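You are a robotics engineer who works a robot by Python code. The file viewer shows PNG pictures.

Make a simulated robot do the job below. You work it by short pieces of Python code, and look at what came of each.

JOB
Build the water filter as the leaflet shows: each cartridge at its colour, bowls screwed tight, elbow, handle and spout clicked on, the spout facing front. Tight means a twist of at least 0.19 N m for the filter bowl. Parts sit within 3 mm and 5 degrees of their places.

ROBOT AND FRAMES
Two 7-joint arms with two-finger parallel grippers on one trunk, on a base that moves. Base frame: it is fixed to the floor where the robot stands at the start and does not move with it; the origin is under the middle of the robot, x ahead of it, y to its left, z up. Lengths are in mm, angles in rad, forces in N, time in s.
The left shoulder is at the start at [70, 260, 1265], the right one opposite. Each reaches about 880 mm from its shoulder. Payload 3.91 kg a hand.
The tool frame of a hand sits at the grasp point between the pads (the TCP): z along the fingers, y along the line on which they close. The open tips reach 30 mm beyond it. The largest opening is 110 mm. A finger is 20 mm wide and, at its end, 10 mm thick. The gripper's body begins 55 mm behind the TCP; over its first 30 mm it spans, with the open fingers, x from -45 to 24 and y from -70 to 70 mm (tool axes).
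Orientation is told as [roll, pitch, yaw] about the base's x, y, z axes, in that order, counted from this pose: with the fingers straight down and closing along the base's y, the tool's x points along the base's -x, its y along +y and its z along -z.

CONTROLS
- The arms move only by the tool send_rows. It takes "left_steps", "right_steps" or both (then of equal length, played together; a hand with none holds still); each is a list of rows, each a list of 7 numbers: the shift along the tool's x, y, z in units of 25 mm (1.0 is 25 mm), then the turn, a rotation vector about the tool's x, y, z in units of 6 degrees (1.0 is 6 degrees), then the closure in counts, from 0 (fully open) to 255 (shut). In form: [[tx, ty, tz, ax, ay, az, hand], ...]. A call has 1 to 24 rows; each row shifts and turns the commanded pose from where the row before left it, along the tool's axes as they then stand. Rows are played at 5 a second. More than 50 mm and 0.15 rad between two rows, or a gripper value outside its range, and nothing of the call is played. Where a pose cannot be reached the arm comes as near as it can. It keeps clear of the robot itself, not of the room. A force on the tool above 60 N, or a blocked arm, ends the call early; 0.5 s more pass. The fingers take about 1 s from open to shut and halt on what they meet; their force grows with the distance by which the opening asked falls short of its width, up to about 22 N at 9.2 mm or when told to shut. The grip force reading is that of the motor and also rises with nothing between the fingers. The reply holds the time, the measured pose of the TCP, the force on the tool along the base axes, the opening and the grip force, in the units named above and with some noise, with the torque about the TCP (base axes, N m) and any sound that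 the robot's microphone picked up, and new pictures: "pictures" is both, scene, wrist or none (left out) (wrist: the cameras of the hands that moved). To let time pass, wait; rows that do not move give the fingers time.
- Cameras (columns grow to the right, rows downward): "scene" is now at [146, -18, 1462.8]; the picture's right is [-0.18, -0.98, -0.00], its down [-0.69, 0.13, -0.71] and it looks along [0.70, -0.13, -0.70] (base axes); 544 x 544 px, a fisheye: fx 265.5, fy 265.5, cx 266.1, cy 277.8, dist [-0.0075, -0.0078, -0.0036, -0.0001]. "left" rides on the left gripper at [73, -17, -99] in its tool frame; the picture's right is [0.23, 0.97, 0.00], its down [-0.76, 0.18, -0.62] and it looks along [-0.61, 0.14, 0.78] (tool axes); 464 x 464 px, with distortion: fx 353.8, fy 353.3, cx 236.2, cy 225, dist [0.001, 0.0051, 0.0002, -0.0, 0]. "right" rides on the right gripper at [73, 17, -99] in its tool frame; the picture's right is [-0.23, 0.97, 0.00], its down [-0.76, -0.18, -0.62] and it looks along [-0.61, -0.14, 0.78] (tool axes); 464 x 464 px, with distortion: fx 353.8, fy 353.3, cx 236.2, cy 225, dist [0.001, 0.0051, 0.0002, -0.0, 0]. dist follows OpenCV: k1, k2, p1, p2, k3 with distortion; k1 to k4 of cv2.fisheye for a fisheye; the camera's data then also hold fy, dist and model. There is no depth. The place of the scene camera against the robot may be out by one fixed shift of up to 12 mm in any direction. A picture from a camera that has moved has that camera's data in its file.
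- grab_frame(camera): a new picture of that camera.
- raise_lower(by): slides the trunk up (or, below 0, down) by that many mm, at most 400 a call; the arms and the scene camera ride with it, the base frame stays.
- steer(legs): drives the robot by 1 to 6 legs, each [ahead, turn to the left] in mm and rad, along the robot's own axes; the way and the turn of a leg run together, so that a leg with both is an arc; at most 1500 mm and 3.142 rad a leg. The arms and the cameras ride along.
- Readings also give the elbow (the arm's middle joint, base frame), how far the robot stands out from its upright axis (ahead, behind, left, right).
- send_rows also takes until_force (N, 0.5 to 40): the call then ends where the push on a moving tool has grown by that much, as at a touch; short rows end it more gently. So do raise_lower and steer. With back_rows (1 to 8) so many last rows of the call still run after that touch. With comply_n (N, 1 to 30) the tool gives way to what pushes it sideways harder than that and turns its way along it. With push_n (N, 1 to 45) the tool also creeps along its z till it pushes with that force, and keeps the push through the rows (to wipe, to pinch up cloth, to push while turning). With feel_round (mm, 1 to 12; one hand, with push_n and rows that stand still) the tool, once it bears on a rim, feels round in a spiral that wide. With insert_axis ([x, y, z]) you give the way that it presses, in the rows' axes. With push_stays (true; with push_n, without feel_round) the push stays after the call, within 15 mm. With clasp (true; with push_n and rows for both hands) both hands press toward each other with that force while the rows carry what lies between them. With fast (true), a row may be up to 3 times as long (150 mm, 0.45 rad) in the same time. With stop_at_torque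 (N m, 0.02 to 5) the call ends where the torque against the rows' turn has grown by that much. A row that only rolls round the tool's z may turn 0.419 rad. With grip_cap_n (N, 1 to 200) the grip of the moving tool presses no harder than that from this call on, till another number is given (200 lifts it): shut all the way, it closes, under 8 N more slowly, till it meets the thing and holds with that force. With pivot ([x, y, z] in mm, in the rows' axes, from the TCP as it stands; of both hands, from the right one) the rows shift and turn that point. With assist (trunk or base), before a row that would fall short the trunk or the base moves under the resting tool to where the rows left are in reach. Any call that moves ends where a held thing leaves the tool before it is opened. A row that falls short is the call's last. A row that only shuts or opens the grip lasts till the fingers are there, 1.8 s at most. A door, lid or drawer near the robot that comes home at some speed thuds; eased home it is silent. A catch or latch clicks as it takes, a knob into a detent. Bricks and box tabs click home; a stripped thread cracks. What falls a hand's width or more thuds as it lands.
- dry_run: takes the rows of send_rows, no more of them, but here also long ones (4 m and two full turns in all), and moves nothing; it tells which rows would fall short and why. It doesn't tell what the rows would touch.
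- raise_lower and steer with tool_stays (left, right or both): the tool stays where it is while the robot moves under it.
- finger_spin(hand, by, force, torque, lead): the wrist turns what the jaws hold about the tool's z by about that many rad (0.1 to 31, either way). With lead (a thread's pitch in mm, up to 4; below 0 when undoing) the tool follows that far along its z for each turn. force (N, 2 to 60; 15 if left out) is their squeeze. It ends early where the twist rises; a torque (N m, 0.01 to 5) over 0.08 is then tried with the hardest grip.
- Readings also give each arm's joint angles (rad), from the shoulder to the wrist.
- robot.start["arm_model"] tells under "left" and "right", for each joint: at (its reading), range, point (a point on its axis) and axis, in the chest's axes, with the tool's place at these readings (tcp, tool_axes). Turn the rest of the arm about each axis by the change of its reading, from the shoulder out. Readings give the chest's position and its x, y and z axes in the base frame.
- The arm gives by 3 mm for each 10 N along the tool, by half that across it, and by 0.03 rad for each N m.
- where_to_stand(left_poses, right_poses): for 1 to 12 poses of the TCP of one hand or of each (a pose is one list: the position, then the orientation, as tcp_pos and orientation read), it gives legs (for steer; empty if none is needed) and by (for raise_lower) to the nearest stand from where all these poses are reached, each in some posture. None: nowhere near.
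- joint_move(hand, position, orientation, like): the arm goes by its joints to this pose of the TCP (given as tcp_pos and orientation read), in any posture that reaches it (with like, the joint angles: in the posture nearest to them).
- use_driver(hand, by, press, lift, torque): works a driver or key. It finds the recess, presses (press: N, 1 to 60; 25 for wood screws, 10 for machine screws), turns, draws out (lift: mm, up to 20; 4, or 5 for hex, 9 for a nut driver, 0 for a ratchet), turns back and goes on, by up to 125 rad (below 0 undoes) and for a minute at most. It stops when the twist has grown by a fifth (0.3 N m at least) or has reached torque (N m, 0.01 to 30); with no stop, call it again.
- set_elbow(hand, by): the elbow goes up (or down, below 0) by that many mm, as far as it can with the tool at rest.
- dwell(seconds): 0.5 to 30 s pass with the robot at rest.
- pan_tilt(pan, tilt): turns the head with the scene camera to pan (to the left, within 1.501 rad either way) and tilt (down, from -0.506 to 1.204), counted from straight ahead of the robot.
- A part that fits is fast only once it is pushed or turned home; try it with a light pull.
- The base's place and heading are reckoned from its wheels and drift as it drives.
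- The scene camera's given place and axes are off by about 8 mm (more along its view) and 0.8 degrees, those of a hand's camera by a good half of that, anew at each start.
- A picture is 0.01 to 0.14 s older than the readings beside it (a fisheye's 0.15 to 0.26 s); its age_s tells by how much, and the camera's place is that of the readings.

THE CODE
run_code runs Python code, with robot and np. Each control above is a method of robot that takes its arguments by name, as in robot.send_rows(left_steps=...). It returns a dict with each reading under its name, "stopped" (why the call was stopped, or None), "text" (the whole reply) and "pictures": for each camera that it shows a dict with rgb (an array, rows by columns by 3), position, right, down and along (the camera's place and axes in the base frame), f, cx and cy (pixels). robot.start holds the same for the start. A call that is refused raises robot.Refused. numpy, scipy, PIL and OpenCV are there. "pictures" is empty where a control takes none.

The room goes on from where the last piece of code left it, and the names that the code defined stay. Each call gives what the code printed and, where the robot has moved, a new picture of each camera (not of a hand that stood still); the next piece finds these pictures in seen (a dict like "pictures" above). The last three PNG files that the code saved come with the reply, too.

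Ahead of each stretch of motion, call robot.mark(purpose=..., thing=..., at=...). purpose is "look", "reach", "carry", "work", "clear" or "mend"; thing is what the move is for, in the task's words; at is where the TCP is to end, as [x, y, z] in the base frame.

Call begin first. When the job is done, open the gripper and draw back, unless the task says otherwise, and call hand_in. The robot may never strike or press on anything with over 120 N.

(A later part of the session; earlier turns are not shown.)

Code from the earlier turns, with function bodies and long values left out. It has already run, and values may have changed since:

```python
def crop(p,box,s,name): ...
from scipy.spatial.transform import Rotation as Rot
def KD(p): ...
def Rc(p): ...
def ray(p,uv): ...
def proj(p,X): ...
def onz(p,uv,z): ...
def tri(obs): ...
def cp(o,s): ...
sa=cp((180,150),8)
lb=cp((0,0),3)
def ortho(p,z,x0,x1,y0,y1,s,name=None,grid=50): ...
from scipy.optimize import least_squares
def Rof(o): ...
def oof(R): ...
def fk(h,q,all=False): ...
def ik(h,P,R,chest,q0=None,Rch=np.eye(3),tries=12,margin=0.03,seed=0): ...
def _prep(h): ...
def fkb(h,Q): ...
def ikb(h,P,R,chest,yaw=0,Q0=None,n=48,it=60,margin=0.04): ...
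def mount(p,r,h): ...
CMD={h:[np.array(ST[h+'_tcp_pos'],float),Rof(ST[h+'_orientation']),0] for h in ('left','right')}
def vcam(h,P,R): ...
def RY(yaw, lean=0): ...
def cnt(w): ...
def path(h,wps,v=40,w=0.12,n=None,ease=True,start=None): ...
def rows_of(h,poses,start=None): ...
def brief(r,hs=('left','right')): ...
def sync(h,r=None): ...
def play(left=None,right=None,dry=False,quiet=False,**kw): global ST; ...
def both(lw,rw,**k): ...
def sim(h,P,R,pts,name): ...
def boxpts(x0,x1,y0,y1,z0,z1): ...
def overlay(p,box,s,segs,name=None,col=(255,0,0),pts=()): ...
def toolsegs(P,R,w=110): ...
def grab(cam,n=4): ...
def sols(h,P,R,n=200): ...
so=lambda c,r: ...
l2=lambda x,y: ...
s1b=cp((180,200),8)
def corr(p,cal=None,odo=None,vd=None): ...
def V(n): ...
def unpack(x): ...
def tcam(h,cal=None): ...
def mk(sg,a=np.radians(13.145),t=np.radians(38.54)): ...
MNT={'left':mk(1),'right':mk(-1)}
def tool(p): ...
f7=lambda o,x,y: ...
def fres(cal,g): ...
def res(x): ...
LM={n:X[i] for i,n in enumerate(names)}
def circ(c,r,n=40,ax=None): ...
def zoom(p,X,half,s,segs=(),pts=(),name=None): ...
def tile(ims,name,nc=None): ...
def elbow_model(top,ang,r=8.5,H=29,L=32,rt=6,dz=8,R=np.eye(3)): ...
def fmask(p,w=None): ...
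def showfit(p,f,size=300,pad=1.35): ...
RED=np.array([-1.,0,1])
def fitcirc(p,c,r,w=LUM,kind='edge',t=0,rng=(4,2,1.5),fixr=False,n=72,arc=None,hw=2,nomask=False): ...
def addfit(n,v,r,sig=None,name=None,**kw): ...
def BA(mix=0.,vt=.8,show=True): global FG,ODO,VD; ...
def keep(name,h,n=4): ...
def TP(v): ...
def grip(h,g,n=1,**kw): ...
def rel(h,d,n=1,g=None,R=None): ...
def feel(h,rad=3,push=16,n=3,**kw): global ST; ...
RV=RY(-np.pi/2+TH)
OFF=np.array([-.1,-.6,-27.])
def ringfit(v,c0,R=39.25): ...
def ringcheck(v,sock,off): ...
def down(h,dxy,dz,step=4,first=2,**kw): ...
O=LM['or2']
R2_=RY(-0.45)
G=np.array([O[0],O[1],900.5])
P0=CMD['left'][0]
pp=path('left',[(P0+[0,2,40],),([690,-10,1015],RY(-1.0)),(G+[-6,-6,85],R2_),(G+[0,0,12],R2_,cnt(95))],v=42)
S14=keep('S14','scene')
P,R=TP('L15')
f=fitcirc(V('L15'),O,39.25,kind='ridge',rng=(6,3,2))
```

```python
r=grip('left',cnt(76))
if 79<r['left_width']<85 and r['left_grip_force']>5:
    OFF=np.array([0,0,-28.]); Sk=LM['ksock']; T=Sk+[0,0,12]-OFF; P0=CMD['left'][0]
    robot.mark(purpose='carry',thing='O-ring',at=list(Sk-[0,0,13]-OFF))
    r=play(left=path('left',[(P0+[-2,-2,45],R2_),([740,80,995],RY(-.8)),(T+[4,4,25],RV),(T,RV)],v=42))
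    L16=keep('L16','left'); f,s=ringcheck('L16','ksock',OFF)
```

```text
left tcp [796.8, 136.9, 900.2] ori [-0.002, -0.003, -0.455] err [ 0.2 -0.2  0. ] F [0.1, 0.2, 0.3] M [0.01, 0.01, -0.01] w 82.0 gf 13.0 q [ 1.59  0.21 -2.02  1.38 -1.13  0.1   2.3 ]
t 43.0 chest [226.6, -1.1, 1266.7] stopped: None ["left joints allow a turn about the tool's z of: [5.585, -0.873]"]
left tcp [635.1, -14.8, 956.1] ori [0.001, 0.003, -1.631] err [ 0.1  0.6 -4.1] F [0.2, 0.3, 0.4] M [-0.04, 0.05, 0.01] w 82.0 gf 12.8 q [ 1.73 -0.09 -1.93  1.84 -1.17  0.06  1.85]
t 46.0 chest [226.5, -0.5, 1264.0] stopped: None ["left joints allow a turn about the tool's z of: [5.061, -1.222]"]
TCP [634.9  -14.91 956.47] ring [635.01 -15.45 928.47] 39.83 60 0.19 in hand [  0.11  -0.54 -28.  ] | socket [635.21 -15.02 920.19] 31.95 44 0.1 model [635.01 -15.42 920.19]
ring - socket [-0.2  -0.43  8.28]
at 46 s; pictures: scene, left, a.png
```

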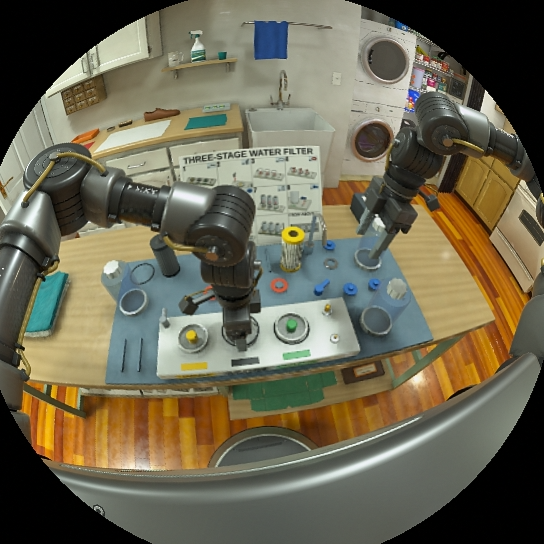

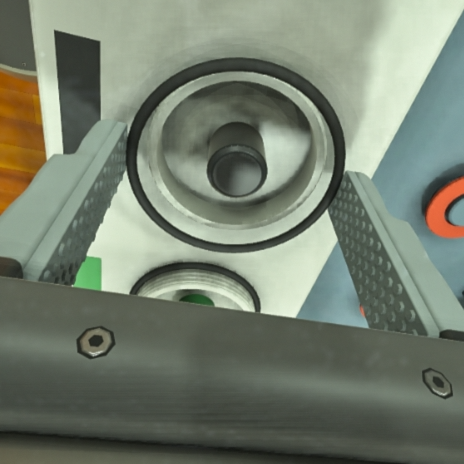

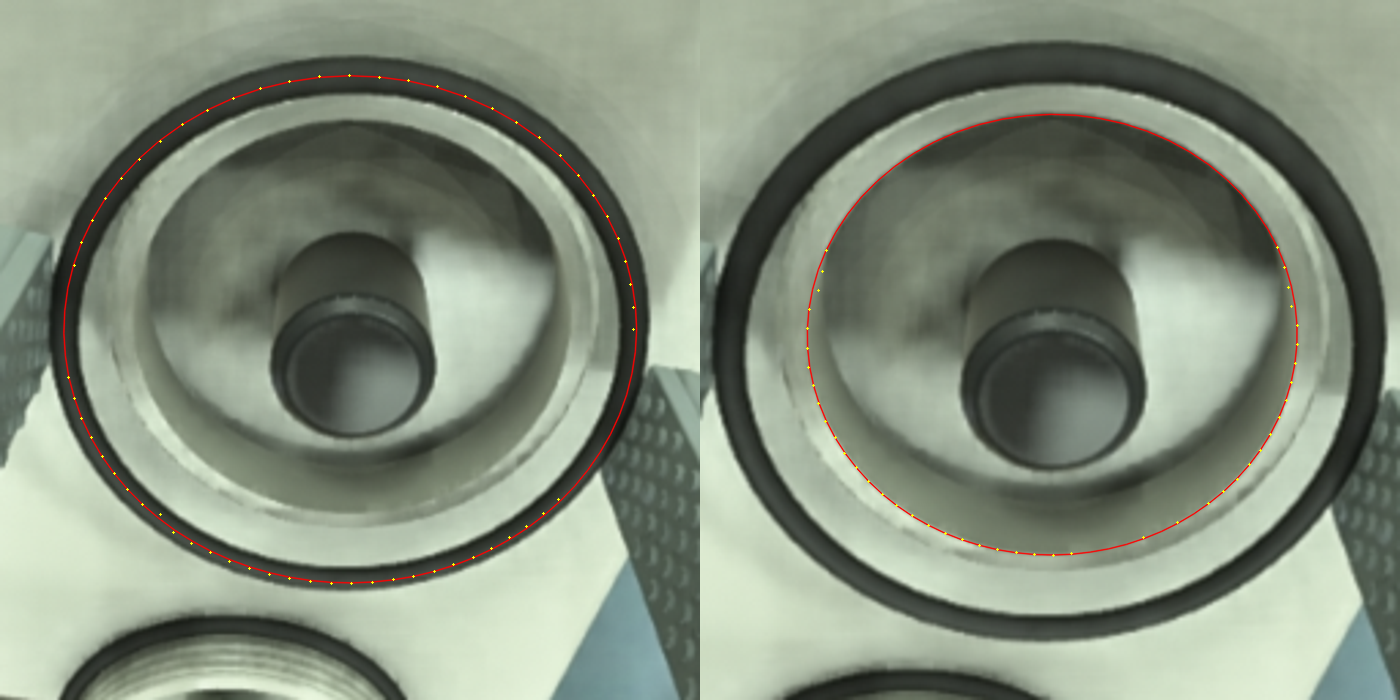

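```python
r=down('left',[.2,.3],21,until_force=3)
L17=keep('L17','left')
# clearance model of the hand against upright cylinders (x,y,r,top)
def handpts(w):
    P=[]
    def box(x0,x1,y0,y1,z0,z1):
        g=lambda a,b:np.linspace(a,b,max(2,int((b-a)/6)+1)); P.append(np.stack(np.meshgrid(g(x0,x1),g(y0,y1),g(z0,z1)),-1).reshape(-1,3))
    box(-26,26,-60,60,-100,-55); box(-45,-24,-20,20,-110,-70)
    for s in(-1,1):
        for y1,z0,z1,hx in((10,10,30,10),(15,-55,10,11),(16,-75,-55,14)):
            a,b=sorted((s*w/2,s*(w/2+y1))); box(-hx,hx,a,b,z0,z1)
    a=np.linspace(0,6.28,40)
    for z in range(-200,-99,10): P.append(np.c_[np.cos(a),np.sin(a),0*a]*(42 if z>-135 else 58)+[0,0,z])
    return np.vstack(P)
def campts(h):
    m,M=MNT[h]; g=np.stack(np.meshgrid([-17,0,17],[-17,0,17],[-36,-18,2]),-1).reshape(-1,3)
    return np.vstack([m+g@M.T,np.linspace(m-25*M[:,2],[30,0,-130],6)])
CYL={'bowlL':(793.5,271.7,42,1012),'knobL':(793.5,271.7,27,1028),'black':(895,163.4,28,992),'green':(875,-43.3,28,992),'yellow':(844.7,-183.6,28,992),
     'bowlF':(815,-421.8,42,1012),'knobF':(815,-421.8,27,1028),'bowlN':(611.7,-355.6,42,1012),'knobN':(611.7,-355.6,27,1028),'elbow':(690,161,9,935),'tube':(712,160,10,935)}
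def clear(h,P,R,w,skip=(),cyl=None):
    X=np.vstack([handpts(w),campts(h)])@R.T+P; o={}
    for n,c in (cyl or CYL).items():
        if n in skip: continue
        if len(c)==4:
            dr=np.hypot(X[:,0]-c[0],X[:,1]-c[1])-c[2]; dz=X[:,2]-c[3]
            o[n]=float(np.where((dr>0)&(dz>0),np.hypot(dr,dz),np.maximum(dr,dz)).min())
        else:
            a,b,rr=c; t=np.clip((X-a)@(b-a)/((b-a)@(b-a)),0,1); o[n]=float(np.linalg.norm(X-a-np.outer(t,b-a),axis=1).min()-rr)
    return sorted([(round(v),n) for n,v in o.items()])[:3]
O=LM['or3']
for y in range(-240,-80,10): print(y,clear('left',np.array([O[0],O[1],900]),RY(np.radians(y)),92))
```

```text
left tcp [635.7, -16.6, 936.5] ori [0.001, 0.003, -1.631] err [ 0.5 -1.5 -2.7] F [0.3, 0.0, -0.7] M [0.0, -0.02, 0.01] w 82.0 gf 13.1 q [ 1.7  -0.1  -1.98  1.81 -1.14  0.03  1.83]
t 47.8 chest [226.7, -0.4, 1267.2] stopped: None ["left joints allow a turn about the tool's z of: [4.887, -1.222]"]
-240 [(5, 'bowlL'), (20, 'knobL'), (25, 'black')]
-230 [(13, 'bowlL'), (15, 'black'), (26, 'knobL')]
-220 [(7, 'black'), (18, 'bowlL'), (26, 'knobL')]
-210 [(2, 'black'), (17, 'bowlL'), (26, 'knobL')]
-200 [(3, 'black'), (18, 'bowlL'), (26, 'knobL')]
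-190 [(5, 'black'), (21, 'bowlL'), (26, 'knobL')]
-180 [(5, 'black'), (20, 'bowlL'), (26, 'knobL')]
-170 [(4, 'black'), (17, 'bowlL'), (26, 'knobL')]
-160 [(2, 'black'), (17, 'bowlL'), (26, 'knobL')]
-150 [(5, 'black'), (18, 'bowlL'), (26, 'knobL')]
-140 [(9, 'bowlL'), (12, 'black'), (24, 'knobL')]
-130 [(3, 'bowlL'), (18, 'knobL'), (20, 'black')]
-120 [(1, 'bowlL'), (16, 'knobL'), (18, 'black')]
-110 [(2, 'bowlL'), (17, 'knobL'), (19, 'black')]
-100 [(4, 'bowlL'), (19, 'knobL'), (22, 'black')]
-90 [(3, 'bowlL'), (18, 'knobL'), (22, 'black')]
at 48 s; pictures: scene, left
```

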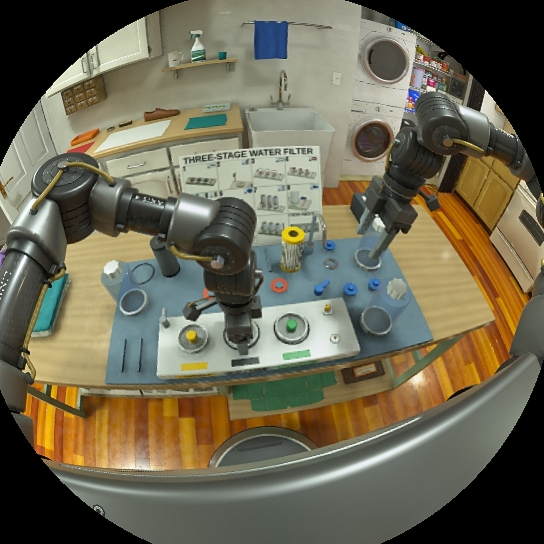

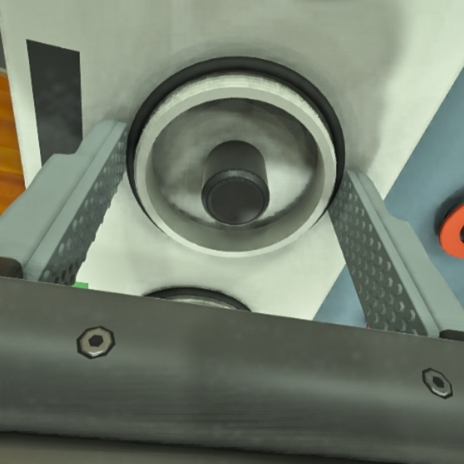

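```python
S17=keep('S17','scene')
def hsegs(h,P,R,w):
    sg=boxpts(-26,26,-60,60,-100,-55)+boxpts(-45,-24,-20,20,-110,-70)
    return [(P+R@a,P+R@b) for a,b in sg]
P,R=TP('L17'); a=zoom(V('S17'),P-70*R[:,2],45,9,hsegs('left',P,R,82)); a0=zoom(V('S17'),P-70*R[:,2],45,9)
P,R=TP('R10'); b=zoom(V('S17'),P-70*R[:,2],45,9,hsegs('right',P,R,62))
P,R=TP('L3'); c=zoom(V('S3'),P-70*R[:,2],45,9,hsegs('left',P,R,110))
tile([a,a0,b,c],'a.png',2)
```

```text
at 48 s; pictures: a.png
```

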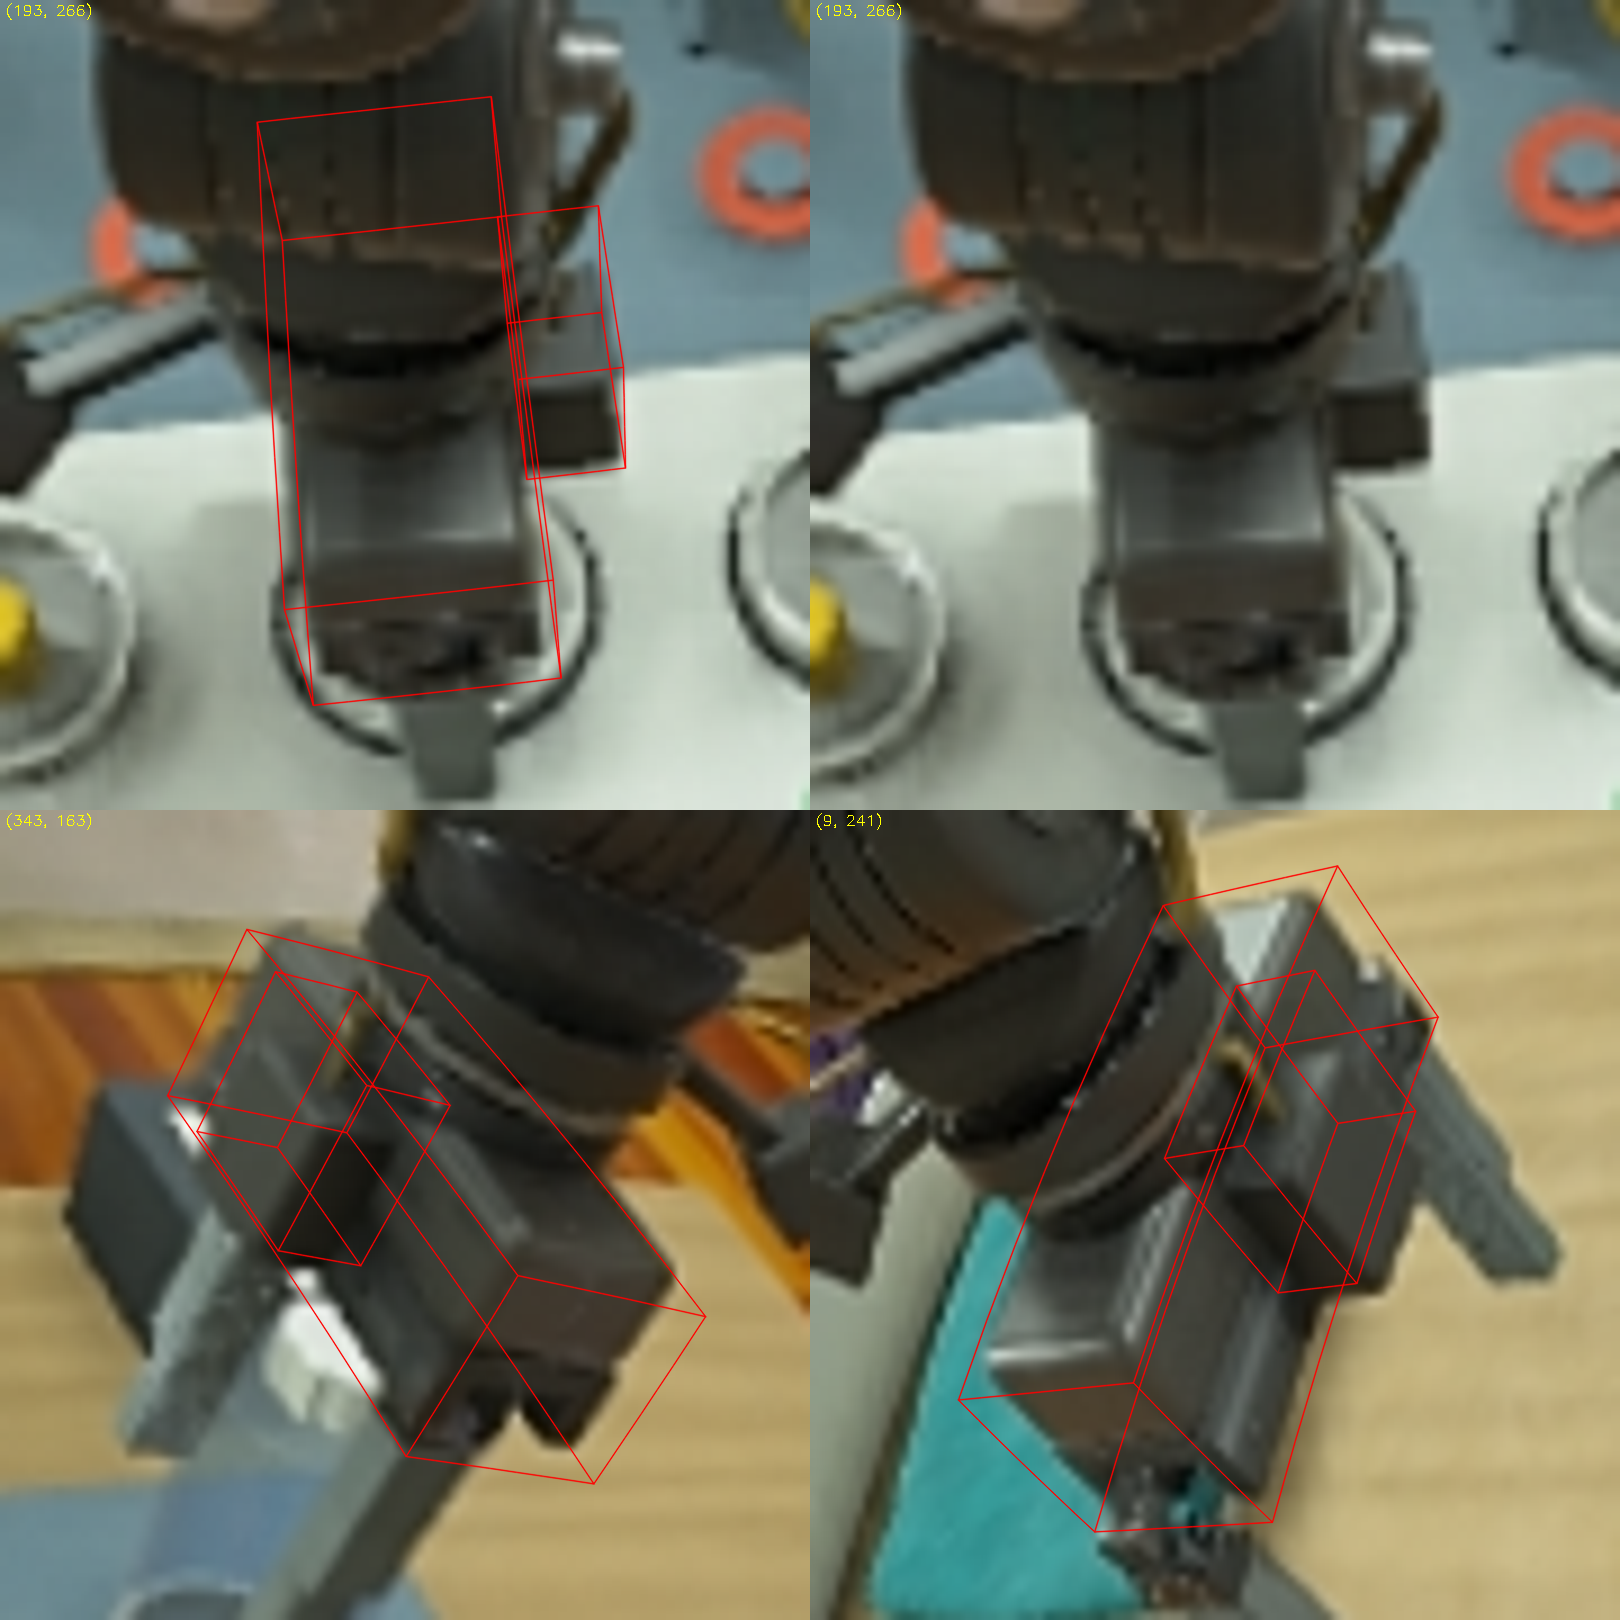

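```python
def handpts(w):
    P=[]
    def box(x0,x1,y0,y1,z0,z1):
        g=lambda a,b:np.linspace(a,b,max(2,int((b-a)/6)+1)); P.append(np.stack(np.meshgrid(g(x0,x1),g(y0,y1),g(z0,z1)),-1).reshape(-1,3))
    box(-25,25,-57,57,-102,-55); box(-45,-24,-23,23,-104,-58)
    for s in(-1,1):
        for y1,z0,z1,hx in((10,10,30,10),(15,-55,10,11),(16,-75,-55,14)):
            a,b=sorted((s*w/2,s*(w/2+y1))); box(-hx,hx,a,b,z0,z1)
    a=np.linspace(0,6.28,40)
    for z in range(-200,-99,10): P.append(np.c_[np.cos(a),np.sin(a),0*a]*(42 if z>-135 else 58)+[0,0,z])
    return np.vstack(P)
s14=cp((100,220),5)
sp={'tip':[(V('R10'),lb(380,492)),(V('S14'),s14(1122,143)),(V('S0'),sa(975,640))],
    'sleeve':[(V('R10'),lb(142,362)),(V('S14'),s14(1050,135)),(V('S0'),sa(910,695)),(V('R2'),lb(421,688))],
    'knee1':[(V('R10'),lb(28,620)),(V('L2'),l2(1400,685)),(V('S1'),s1b(1078,120))]}
for n,o in sp.items(): print(n,*tri(o))
tile([zoom(V('S1'),[850,-255,980],26,15),zoom(V('S0'),[850,-255,980],26,15),overlay(V('R10'),(0,80,160,240),4.8,[]),overlay(V('L2'),(0,30,110,140),7,[])],'a.png',2)
```

```text
tip [ 786.53 -247.21  993.16] [1.6, 5.0, 3.7]
sleeve [ 882.02 -251.83  902.78] [1.4, 4.0, 0.5, 3.4]
knee1 [ 879.5  -251.67 1015.45] [3.1, 0.6, 2.7]
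at 48 s; pictures: a.png
```

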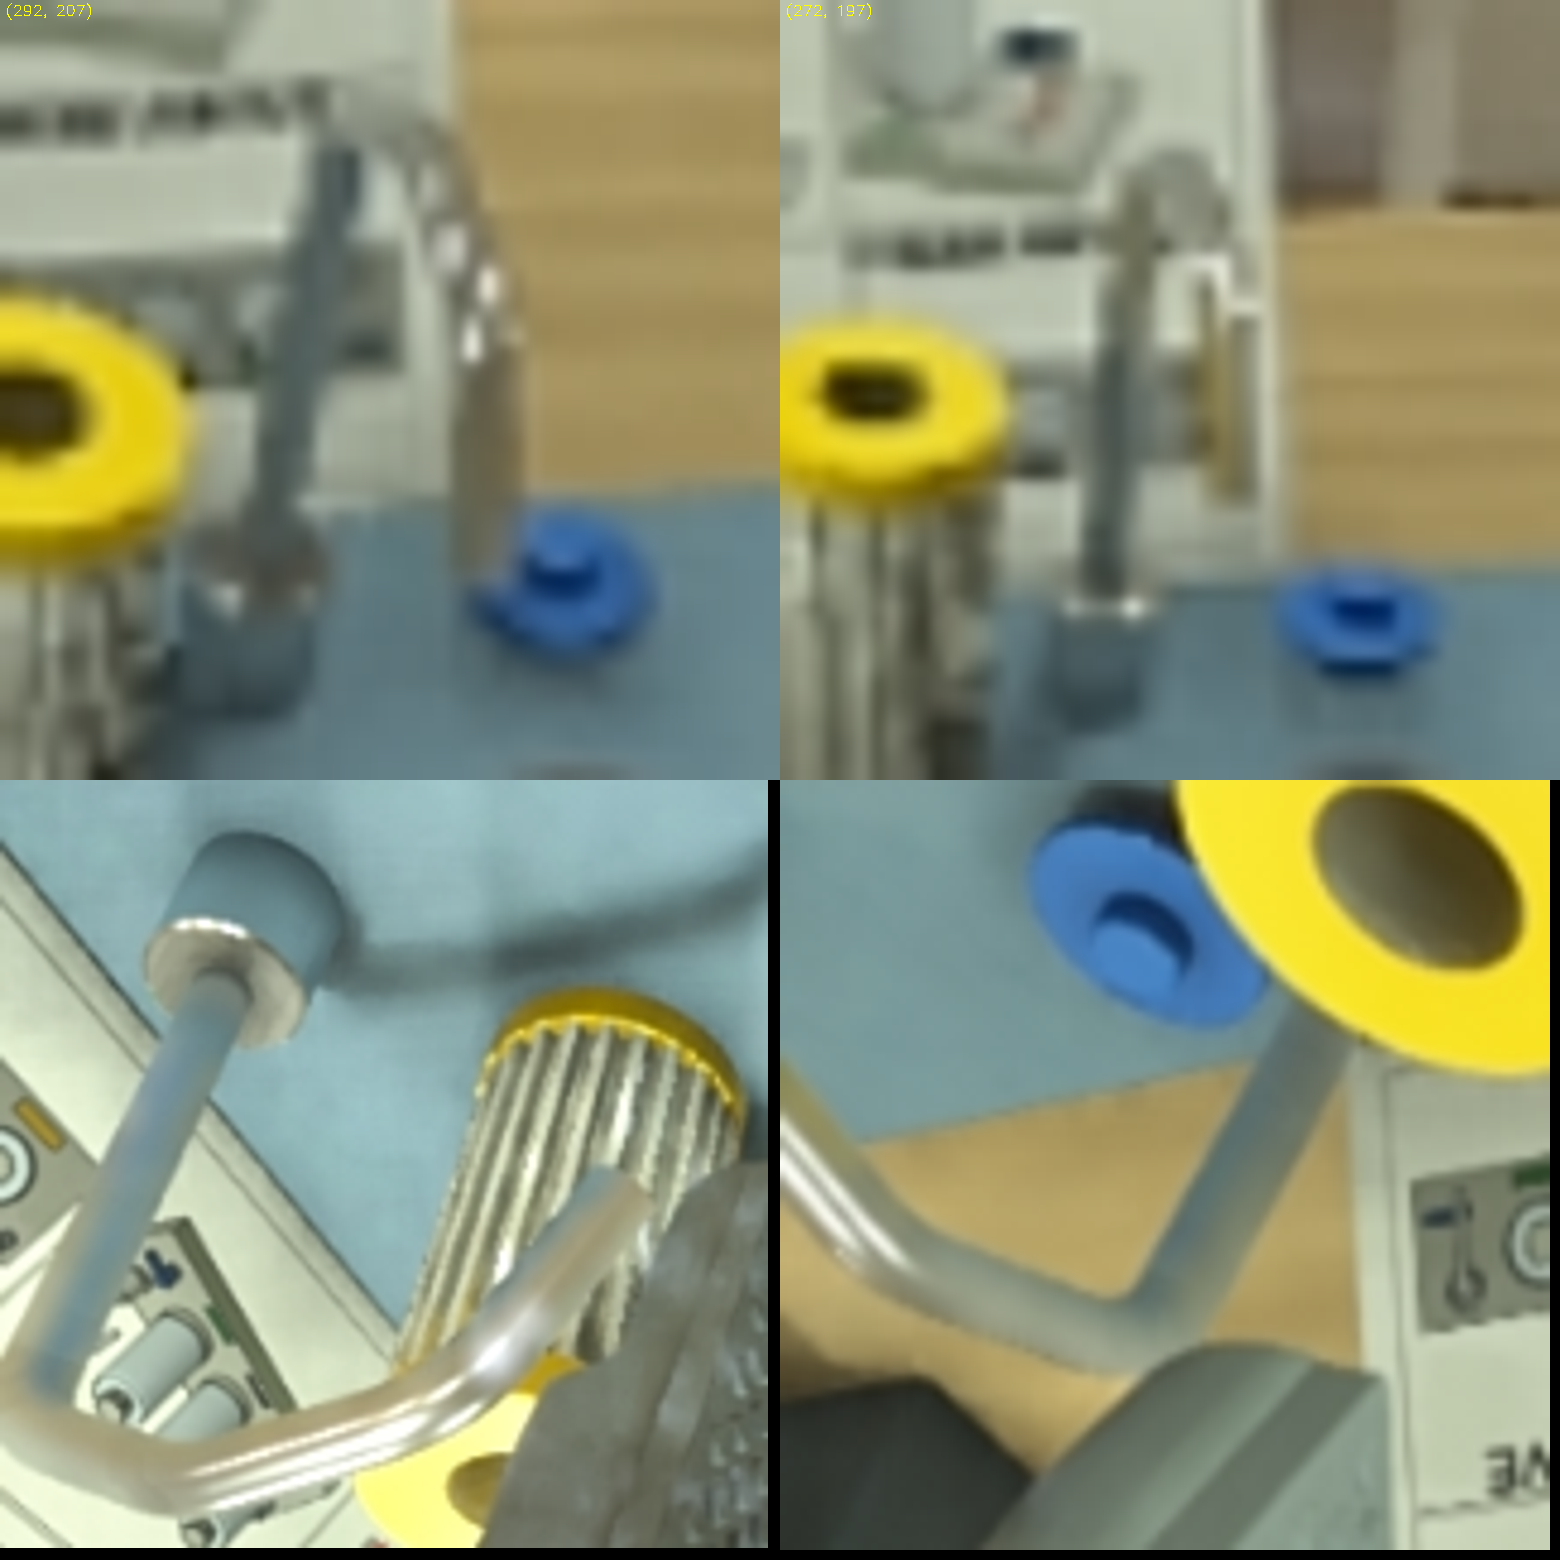

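```python
A_=lambda *a:np.array(a,float)
SPT=[A_(880,-252,900),A_(880,-252,1020),A_(856,-250,1045),A_(815,-248,1042),A_(793,-247,1022),A_(787,-247,990)]
for i in range(5): CYL['spout%d'%i]=(SPT[i],SPT[i+1],7)
CYL['hub']=(880,-252,15,903)
for h,n,ys in(('right','wa3',range(0,100,15)),('right','wa2',range(0,100,15)),('left','wa1',range(-90,10,15))):
    for y in ys: print(n,y,clear(h,LM[n]+[0,0,26],RY(np.radians(y)),58))
def pclear(h,pp,skip=()):
    pr=[tuple(CMD[h])]+pp; o=[]
    for a,b in zip(pr,pr[1:]):
        for t in(.5,1):
            R=a[1]@Rot.from_rotvec(t*Rot.from_matrix(a[1].T@b[1]).as_rotvec()).as_matrix(); P=a[0]+t*(b[0]-a[0])
            o.append(clear(h,P,R,110*(1-min(a[2],b[2])/255),skip)[0]+(P.round().tolist(),))
    return min(o)
O=LM['or3']; R3_=RY(np.radians(-141)); G3=np.array([O[0],O[1],900])+4*R3_[:,0]; P0=CMD['left'][0]
pl=path('left',[(P0+[2,3,45],None,cnt(93)),([730,100,1075],RY(-1.9)),(G3+[-25,-15,190],R3_),(G3+[0,0,130],R3_),(G3+[0,0,10],R3_)],v=42,start=[P0,CMD['left'][1],cnt(93)])
print(pclear('left',pl)); play(left=pl,dry=True)
```

```text
wa3 0 [(9, 'yellow'), (49, 'spout4'), (50, 'spout3')]
wa3 15 [(5, 'yellow'), (49, 'spout4'), (51, 'spout3')]
wa3 30 [(-3, 'yellow'), (44, 'spout4'), (47, 'spout3')]
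wa3 45 [(1, 'yellow'), (48, 'spout4'), (49, 'spout3')]
wa3 60 [(2, 'yellow'), (54, 'spout3'), (55, 'spout4')]
wa3 75 [(-3, 'yellow'), (42, 'spout4'), (47, 'spout3')]
wa3 90 [(0, 'yellow'), (19, 'spout4'), (21, 'spout3')]
wa2 0 [(24, 'green'), (64, 'yellow'), (139, 'spout3')]
wa2 15 [(20, 'green'), (67, 'yellow'), (136, 'spout4')]
wa2 30 [(18, 'green'), (69, 'yellow'), (134, 'spout4')]
wa2 45 [(17, 'green'), (64, 'yellow'), (138, 'spout4')]
wa2 60 [(7, 'green'), (66, 'yellow'), (128, 'spout3')]
wa2 75 [(8, 'green'), (74, 'yellow'), (103, 'spout3')]
wa2 90 [(12, 'green'), (57, 'yellow'), (87, 'spout3')]
wa1 -90 [(45, 'green'), (71, 'tube'), (75, 'bowlL')]
wa1 -75 [(49, 'green'), (71, 'tube'), (73, 'black')]
wa1 -60 [(51, 'green'), (70, 'tube'), (73, 'black')]
wa1 -45 [(55, 'green'), (74, 'tube'), (77, 'black')]
wa1 -30 [(51, 'green'), (74, 'black'), (87, 'tube')]
wa1 -15 [(49, 'green'), (72, 'black'), (77, 'tube')]
wa1 0 [(46, 'green'), (69, 'tube'), (78, 'black')]
(16, 'bowlL', [904.0, 261.0, 910.0])
left 16 rows; every row is in reach
at 48 s; pictures: scene
```

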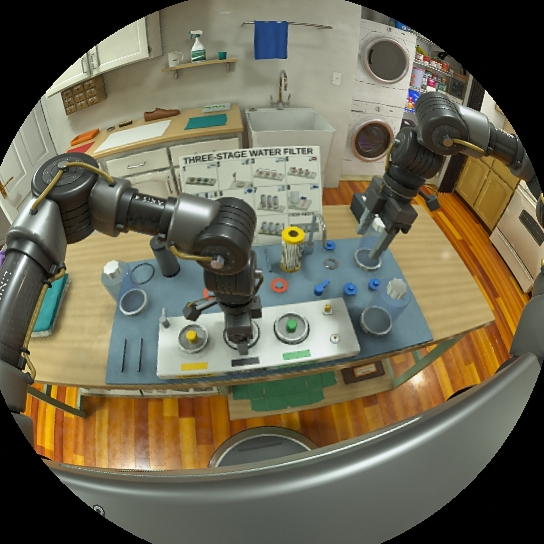

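```python
robot.mark(purpose='clear',thing='O-ring',at=[637,-12,985])
r=grip('left',cnt(93),quiet=True)
robot.mark(purpose='reach',thing='O-ring',at=list(G3))
r=play(left=pl)
L18=keep('L18','left'); P,R=TP('L18')
f=fitcirc(V('L18'),O,39.25,kind='ridge',rng=(6,3,2)); print(P,f['c'],f['r'],f['n'],f['c']-P,R.T@(f['c']-P))
S18=keep('S18','scene'); crop(S18,(80,190,280,385),5,'a.png')
```

```text
left tcp [902.6, 259.3, 909.1] ori [-0.003, 0.004, -2.458] err [-1.2 -1.6 -0.9] F [0.1, 0.3, 0.7] M [-0.03, 0.0, 0.0] w 93.0 gf 0.0 q [ 1.57  0.17 -2.22  0.74 -1.1   0.46 -0.21]
t 52.2 chest [226.7, 0.6, 1268.5] stopped: None ["left joints allow a turn about the tool's z of: [2.967, -3.84]"]
[902.59 260.16 909.76] [902.54 260.18 872.03] 38.50838552537541 71 [ -0.06   0.03 -37.73] [-0.21  0.04 37.73]
at 52 s; pictures: scene, left, a.png
```

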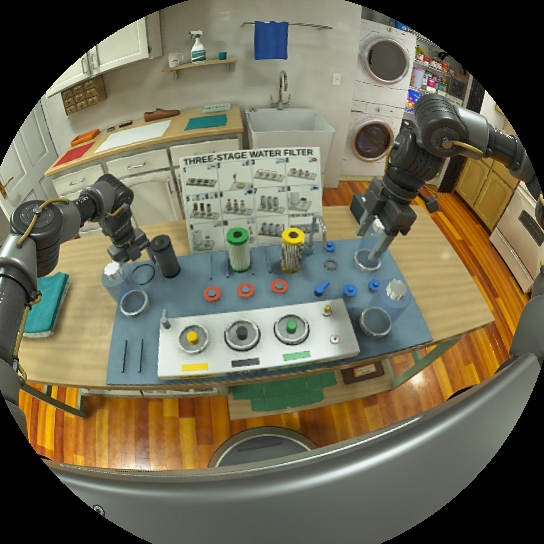

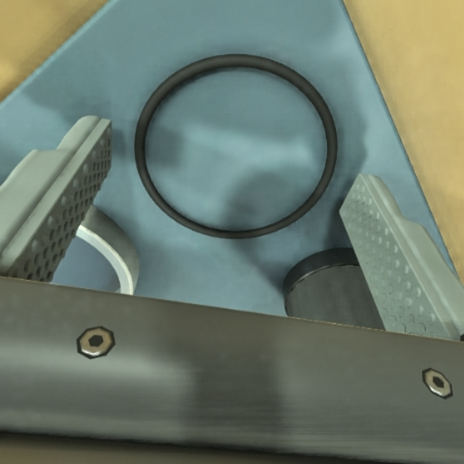

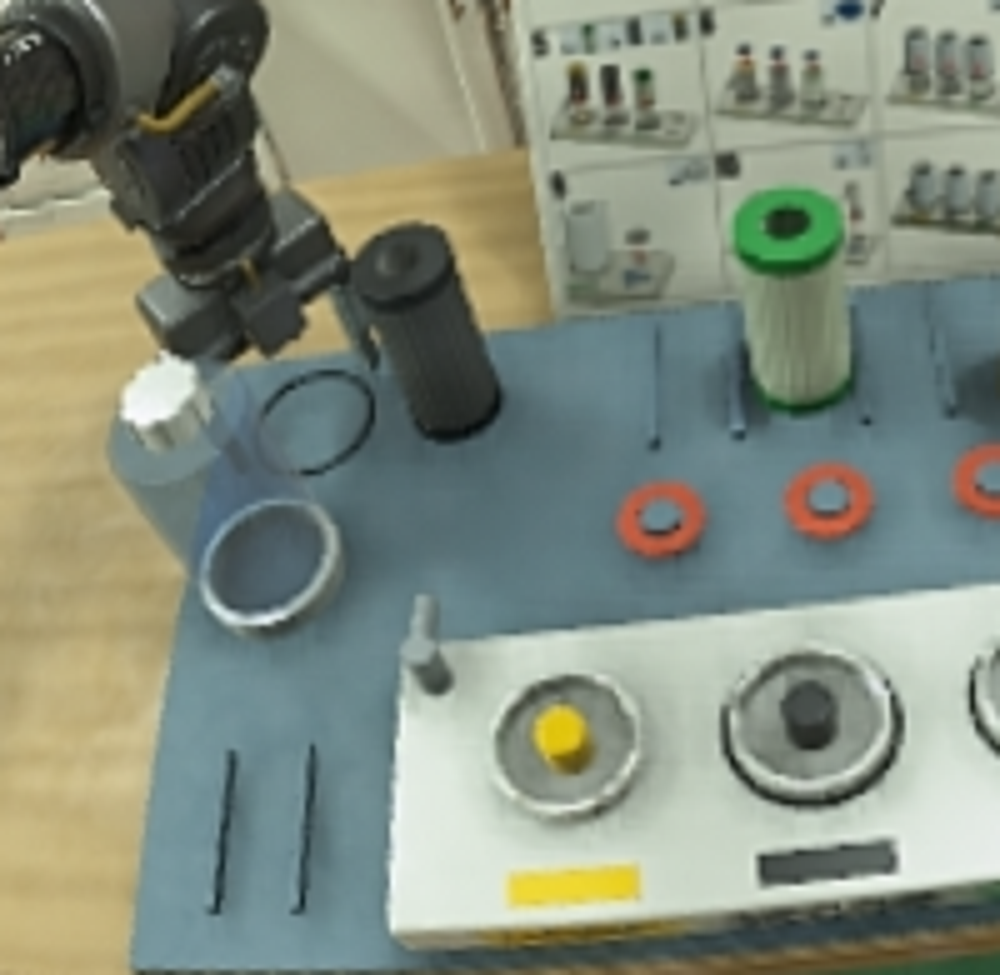

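```python
r=down('left',[0,0],15,step=2.2,first=4,until_force=2.5)
if r['stopped']:
    r=grip('left',cnt(76))
    if 79<r['left_width']<85 and r['left_grip_force']>5:
        Sy=LM['ysock']; T=Sy+[0,0,15]-OFF; P0=CMD['left'][0]
        robot.mark(purpose='carry',thing='O-ring',at=list(Sy-[0,0,13]-OFF))
        pp=path('left',[(P0+[1,1,130],R3_),(P0+[-25,-15,185],R3_),([740,160,1070],RY(-1.9)),(T+[3,2,35],RV),(T,RV)],v=42)
        print(pclear('left',pp))
        r=play(left=pp)
        L19=keep('L19','left'); f,s=ringcheck('L19','ysock',OFF)
```

```text
left tcp [904.3, 259.3, 900.0] ori [-0.001, 0.004, -2.46] err [ 0.5 -1.6  5. ] F [0.8, 1.5, 0.2] M [-0.02, -0.01, 0.02] w 93.0 gf 0.3 q [ 1.55  0.16 -2.24  0.7  -1.08  0.48 -0.22]
t 53.9 chest [227.1, 0.6, 1268.4] stopped: stopped in row 6 (left hand): the force on the tool changed by as much as was asked; the commanded pose now lies on the row's line, as far along as the tool got ["left joints allow a turn about the tool's z of: [2.967, -3.665]", "stopped in row 6 (left hand): the force on the tool changed by as much as was asked; the commanded pose now lies on the row's line, as far along as the tool got"]
left tcp [904.6, 259.5, 899.0] ori [-0.001, 0.004, -2.46] err [ 0.3  0.2 -1. ] F [0.3, -0.4, 0.9] M [-0.05, -0.03, 0.0] w 81.5 gf 11.5 q [ 1.55  0.16 -2.24  0.7  -1.08  0.47 -0.22]
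t 54.5 chest [227.0, 0.8, 1268.5] stopped: None ["left joints allow a turn about the tool's z of: [2.967, -3.665]"]
(16, 'black', [905.0, 260.0, 913.0])
left tcp [641.0, 98.2, 963.0] ori [-0.001, 0.002, -1.63] err [-0.6  2.  -0.2] F [0.5, 0.0, 0.2] M [-0.04, 0.0, 0.01] w 81.5 gf 11.6 q [ 1.74  0.21 -1.98  2.07 -1.17 -0.02  1.76]
t 58.2 chest [225.4, 0.1, 1270.3] stopped: None ["left joints allow a turn about the tool's z of: [4.887, -1.222]"]
TCP [640.87  98.92 962.01] ring [640.72  96.13 934.01] 39.59 59 0.29 in hand [ -0.15  -2.79 -28.  ] | socket [641.62  96.36 920.2 ] 32.0 41 0.1 model [641.59  96.18 920.2 ]
ring - socket [-0.9  -0.23 13.81]
at 58 s; pictures: scene, left, a.png
```

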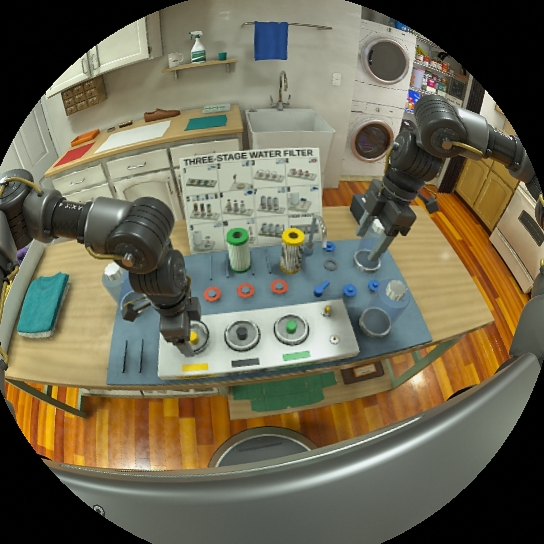

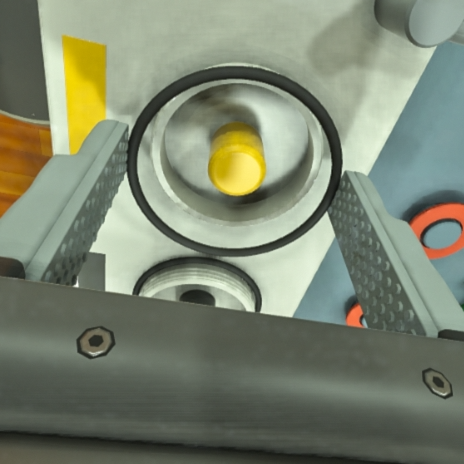

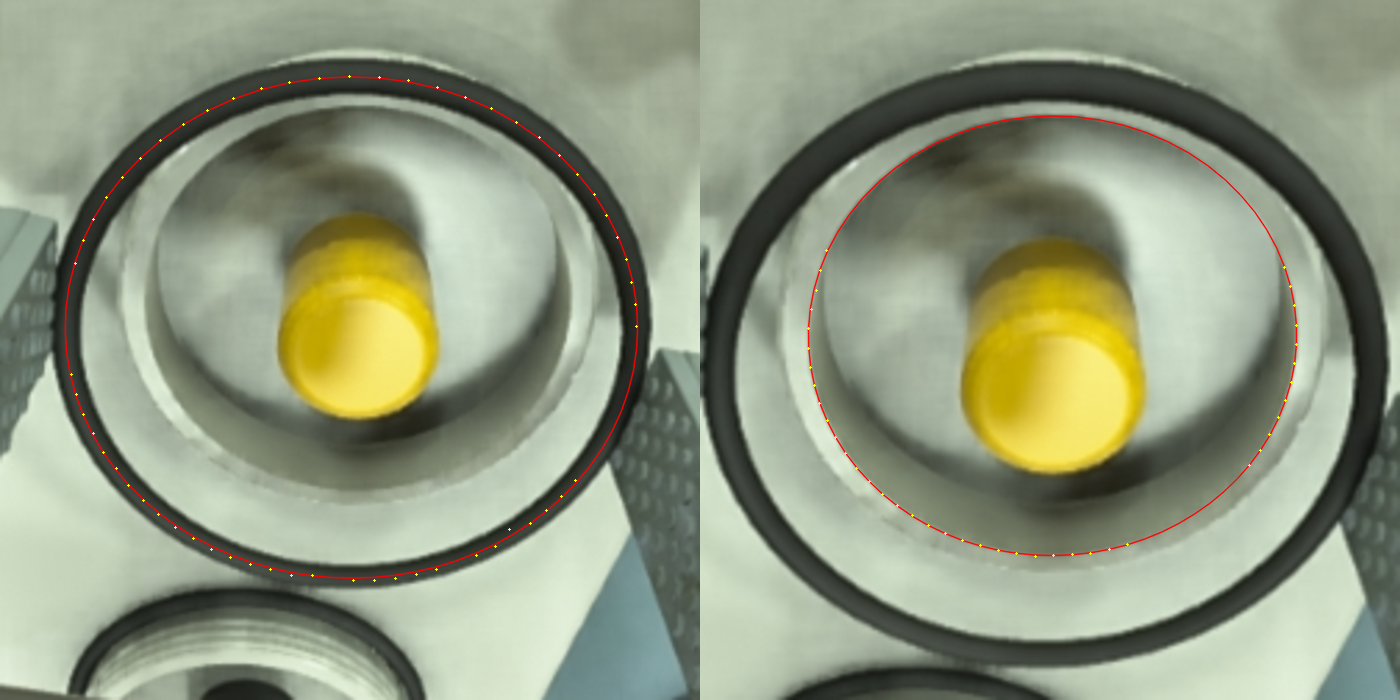

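```python
r=down('left',[.7,1.3],26.5,until_force=3)
L20=keep('L20','left'); print(TP('L20')[0])
# washer geometry from the views so far
for v in ('R10','L16','L19'):
    for n in ('wa1','wa2','wa3'):
        u=proj(V(v),LM[n])
        if 0<u[0]<464 and 0<u[1]<300:
            f=fitcirc(V(v),LM[n],22.5,w=RED,t=3); g=fitcirc(V(v),LM[n],12,w=-RED,arc=lambda D,f:f>-.2)
            if f and g: print(v,n,f['c'],round(f['r'],2),f['n'],g['c'],round(g['r'],2),LM[n])
W=LM['wa3']; m=[circ(W,22.5),circ(W-[0,0,3],22.5),circ(W,12)]; Wb=LM['wa1']
Y=LM['ysock']; m2=[circ(Y+[0,0,7],9.5),circ(Y+[0,0,5],11),circ(Y-[0,0,15],11)]
tile([zoom(V('R10'),W,26,14,m),zoom(V('L3'),Wb,26,14,[c-W+Wb for c in m]),zoom(V('L20'),Y,52,7,m2),zoom(V('L3'),Y,26,14,m2)],'a.png',2)
```

```text
left tcp [643.1, 98.4, 941.6] ori [0.0, -0.001, -1.632] err [0.8 0.9 4.9] F [0.6, -0.5, 0.2] M [-0.01, -0.03, 0.01] w 81.3 gf 11.4 q [ 1.72  0.2  -2.01  2.05 -1.13 -0.05  1.74]
t 60.3 chest [226.1, -1.5, 1262.8] stopped: stopped in row 8 (left hand): the force on the tool changed by as much as was asked; the commanded pose now lies on the row's line, as far along as the tool got ["left joints allow a turn about the tool's z of: [4.712, -1.222]", "stopped in row 8 (left hand): the force on the tool changed by as much as was asked; the commanded pose now lies on the row's line, as far along as the tool got"]
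[642.8   99.03 941.14]
R10 wa1 [782.65  45.86 881.74] 22.5 72 [782.67  45.6  881.74] 11.95 [783.4   45.74 881.74]
R10 wa2 [777.63 -44.6  881.76] 22.38 72 [777.54 -44.61 881.76] 12.2 [778.46 -44.04 881.76]
R10 wa3 [ 772.52 -134.73  881.74] 22.44 72 [ 772.63 -134.66  881.74] 12.47 [ 773.28 -134.13  881.74]
L19 wa1 [782.11  46.72 881.74] 21.96 24 [781.86  46.85 881.74] 12.41 [783.4   45.74 881.74]
at 60 s; pictures: scene, left, a.png
```

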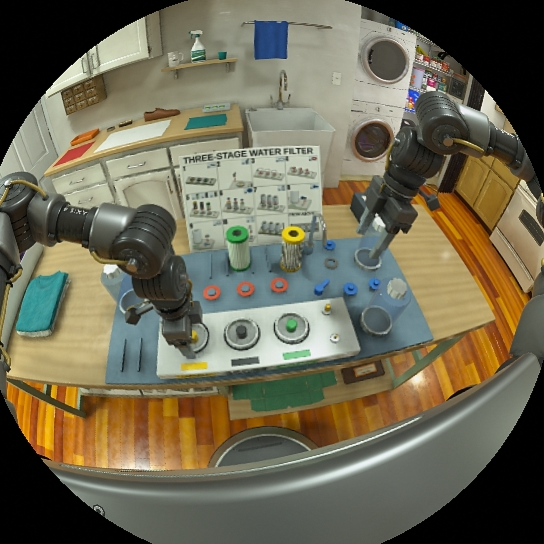

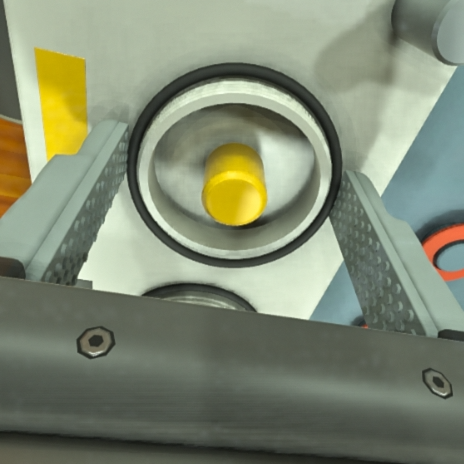

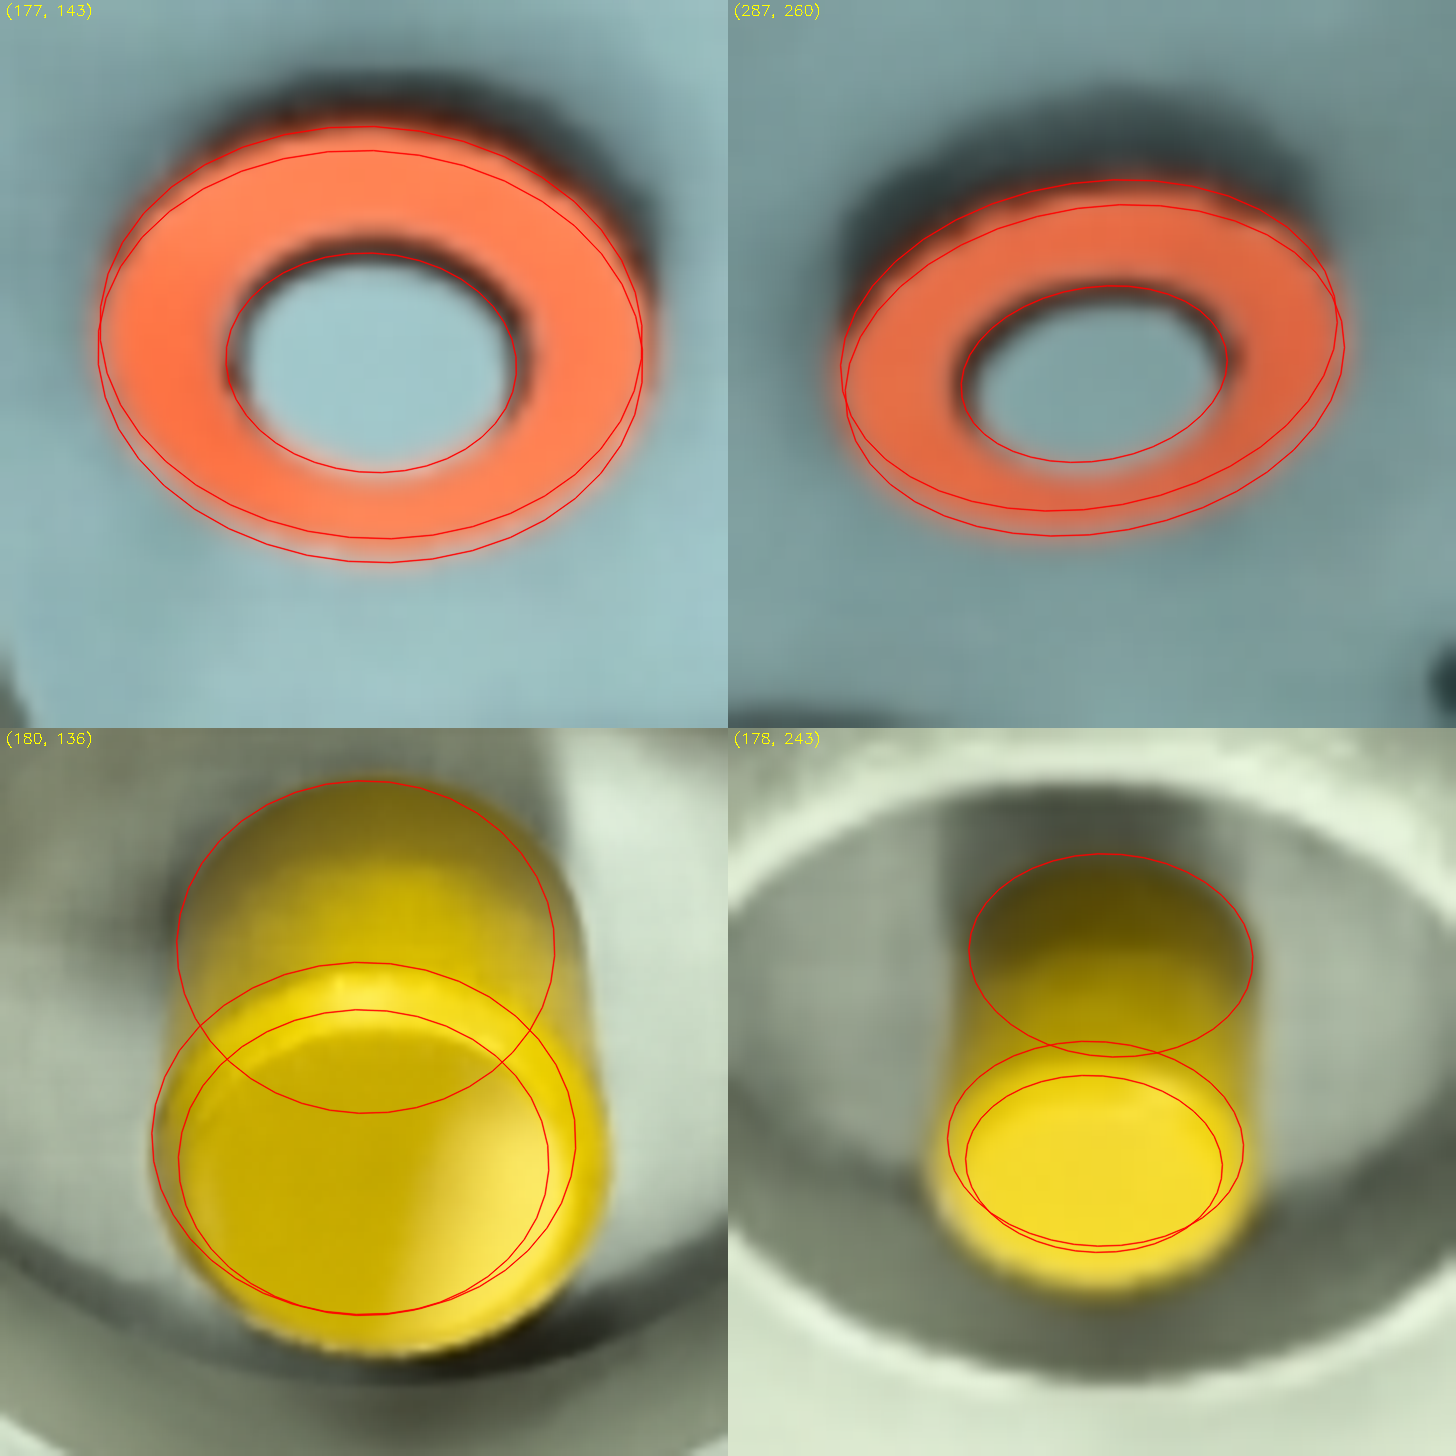

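```python
p=V('L20'); P,R=TP('L20')
s=fitcirc(p,LM['ysock'],32,rng=(7,3,2),arc=lambda D,f_:f_<.9); print(s['c'],s['r'],s['n'])
f=fitcirc(p,P+[0,-3,-27],39.3,kind='ridge',rng=(12,9,7),n=120)
um=f['um']; D=ray(p,um)
def rr(x):
    nrm=Rot.from_rotvec(R[:,1]*x[3]).as_matrix()@[0,0,1]; c=x[:3]; t=((c-p['position'])@nrm)/(D@nrm); X=p['position']+D*t[:,None]
    return np.r_[np.linalg.norm(X-c,axis=1)-39.25,(x[2]-(P[2]-27))*1.0]
sol=least_squares(rr,np.r_[P+[0,-3,-27],.1],loss='soft_l1',f_scale=.3); print(sol.x,np.median(np.abs(sol.fun)),sol.x[:3]-s['c'])
nrm=Rot.from_rotvec(R[:,1]*sol.x[3]).as_matrix()@[0,0,1]; cc=circ(sol.x[:3],39.25,80,nrm); print(cc[cc[:,1].argmin()]-s['c'],cc[cc[:,1].argmax()]-s['c'])
_=overlay(p,(110,45,370,290),5,[cc,circ(s['c'],36,80),circ(s['c'],32,80)],'a.png')
crop(keep('S20','scene'),(160,305,225,365),12,'b.png')
```

```text
[642.37  96.61 920.2 ] 31.91729891697045 62
[643.    95.36 914.81  -0.11] 0.11220622321390294 [ 0.63 -1.25 -5.39]
[  2.19 -40.23  -1.03] [ 0.63 37.75 -9.78]
at 60 s; pictures: a.png, b.png
```

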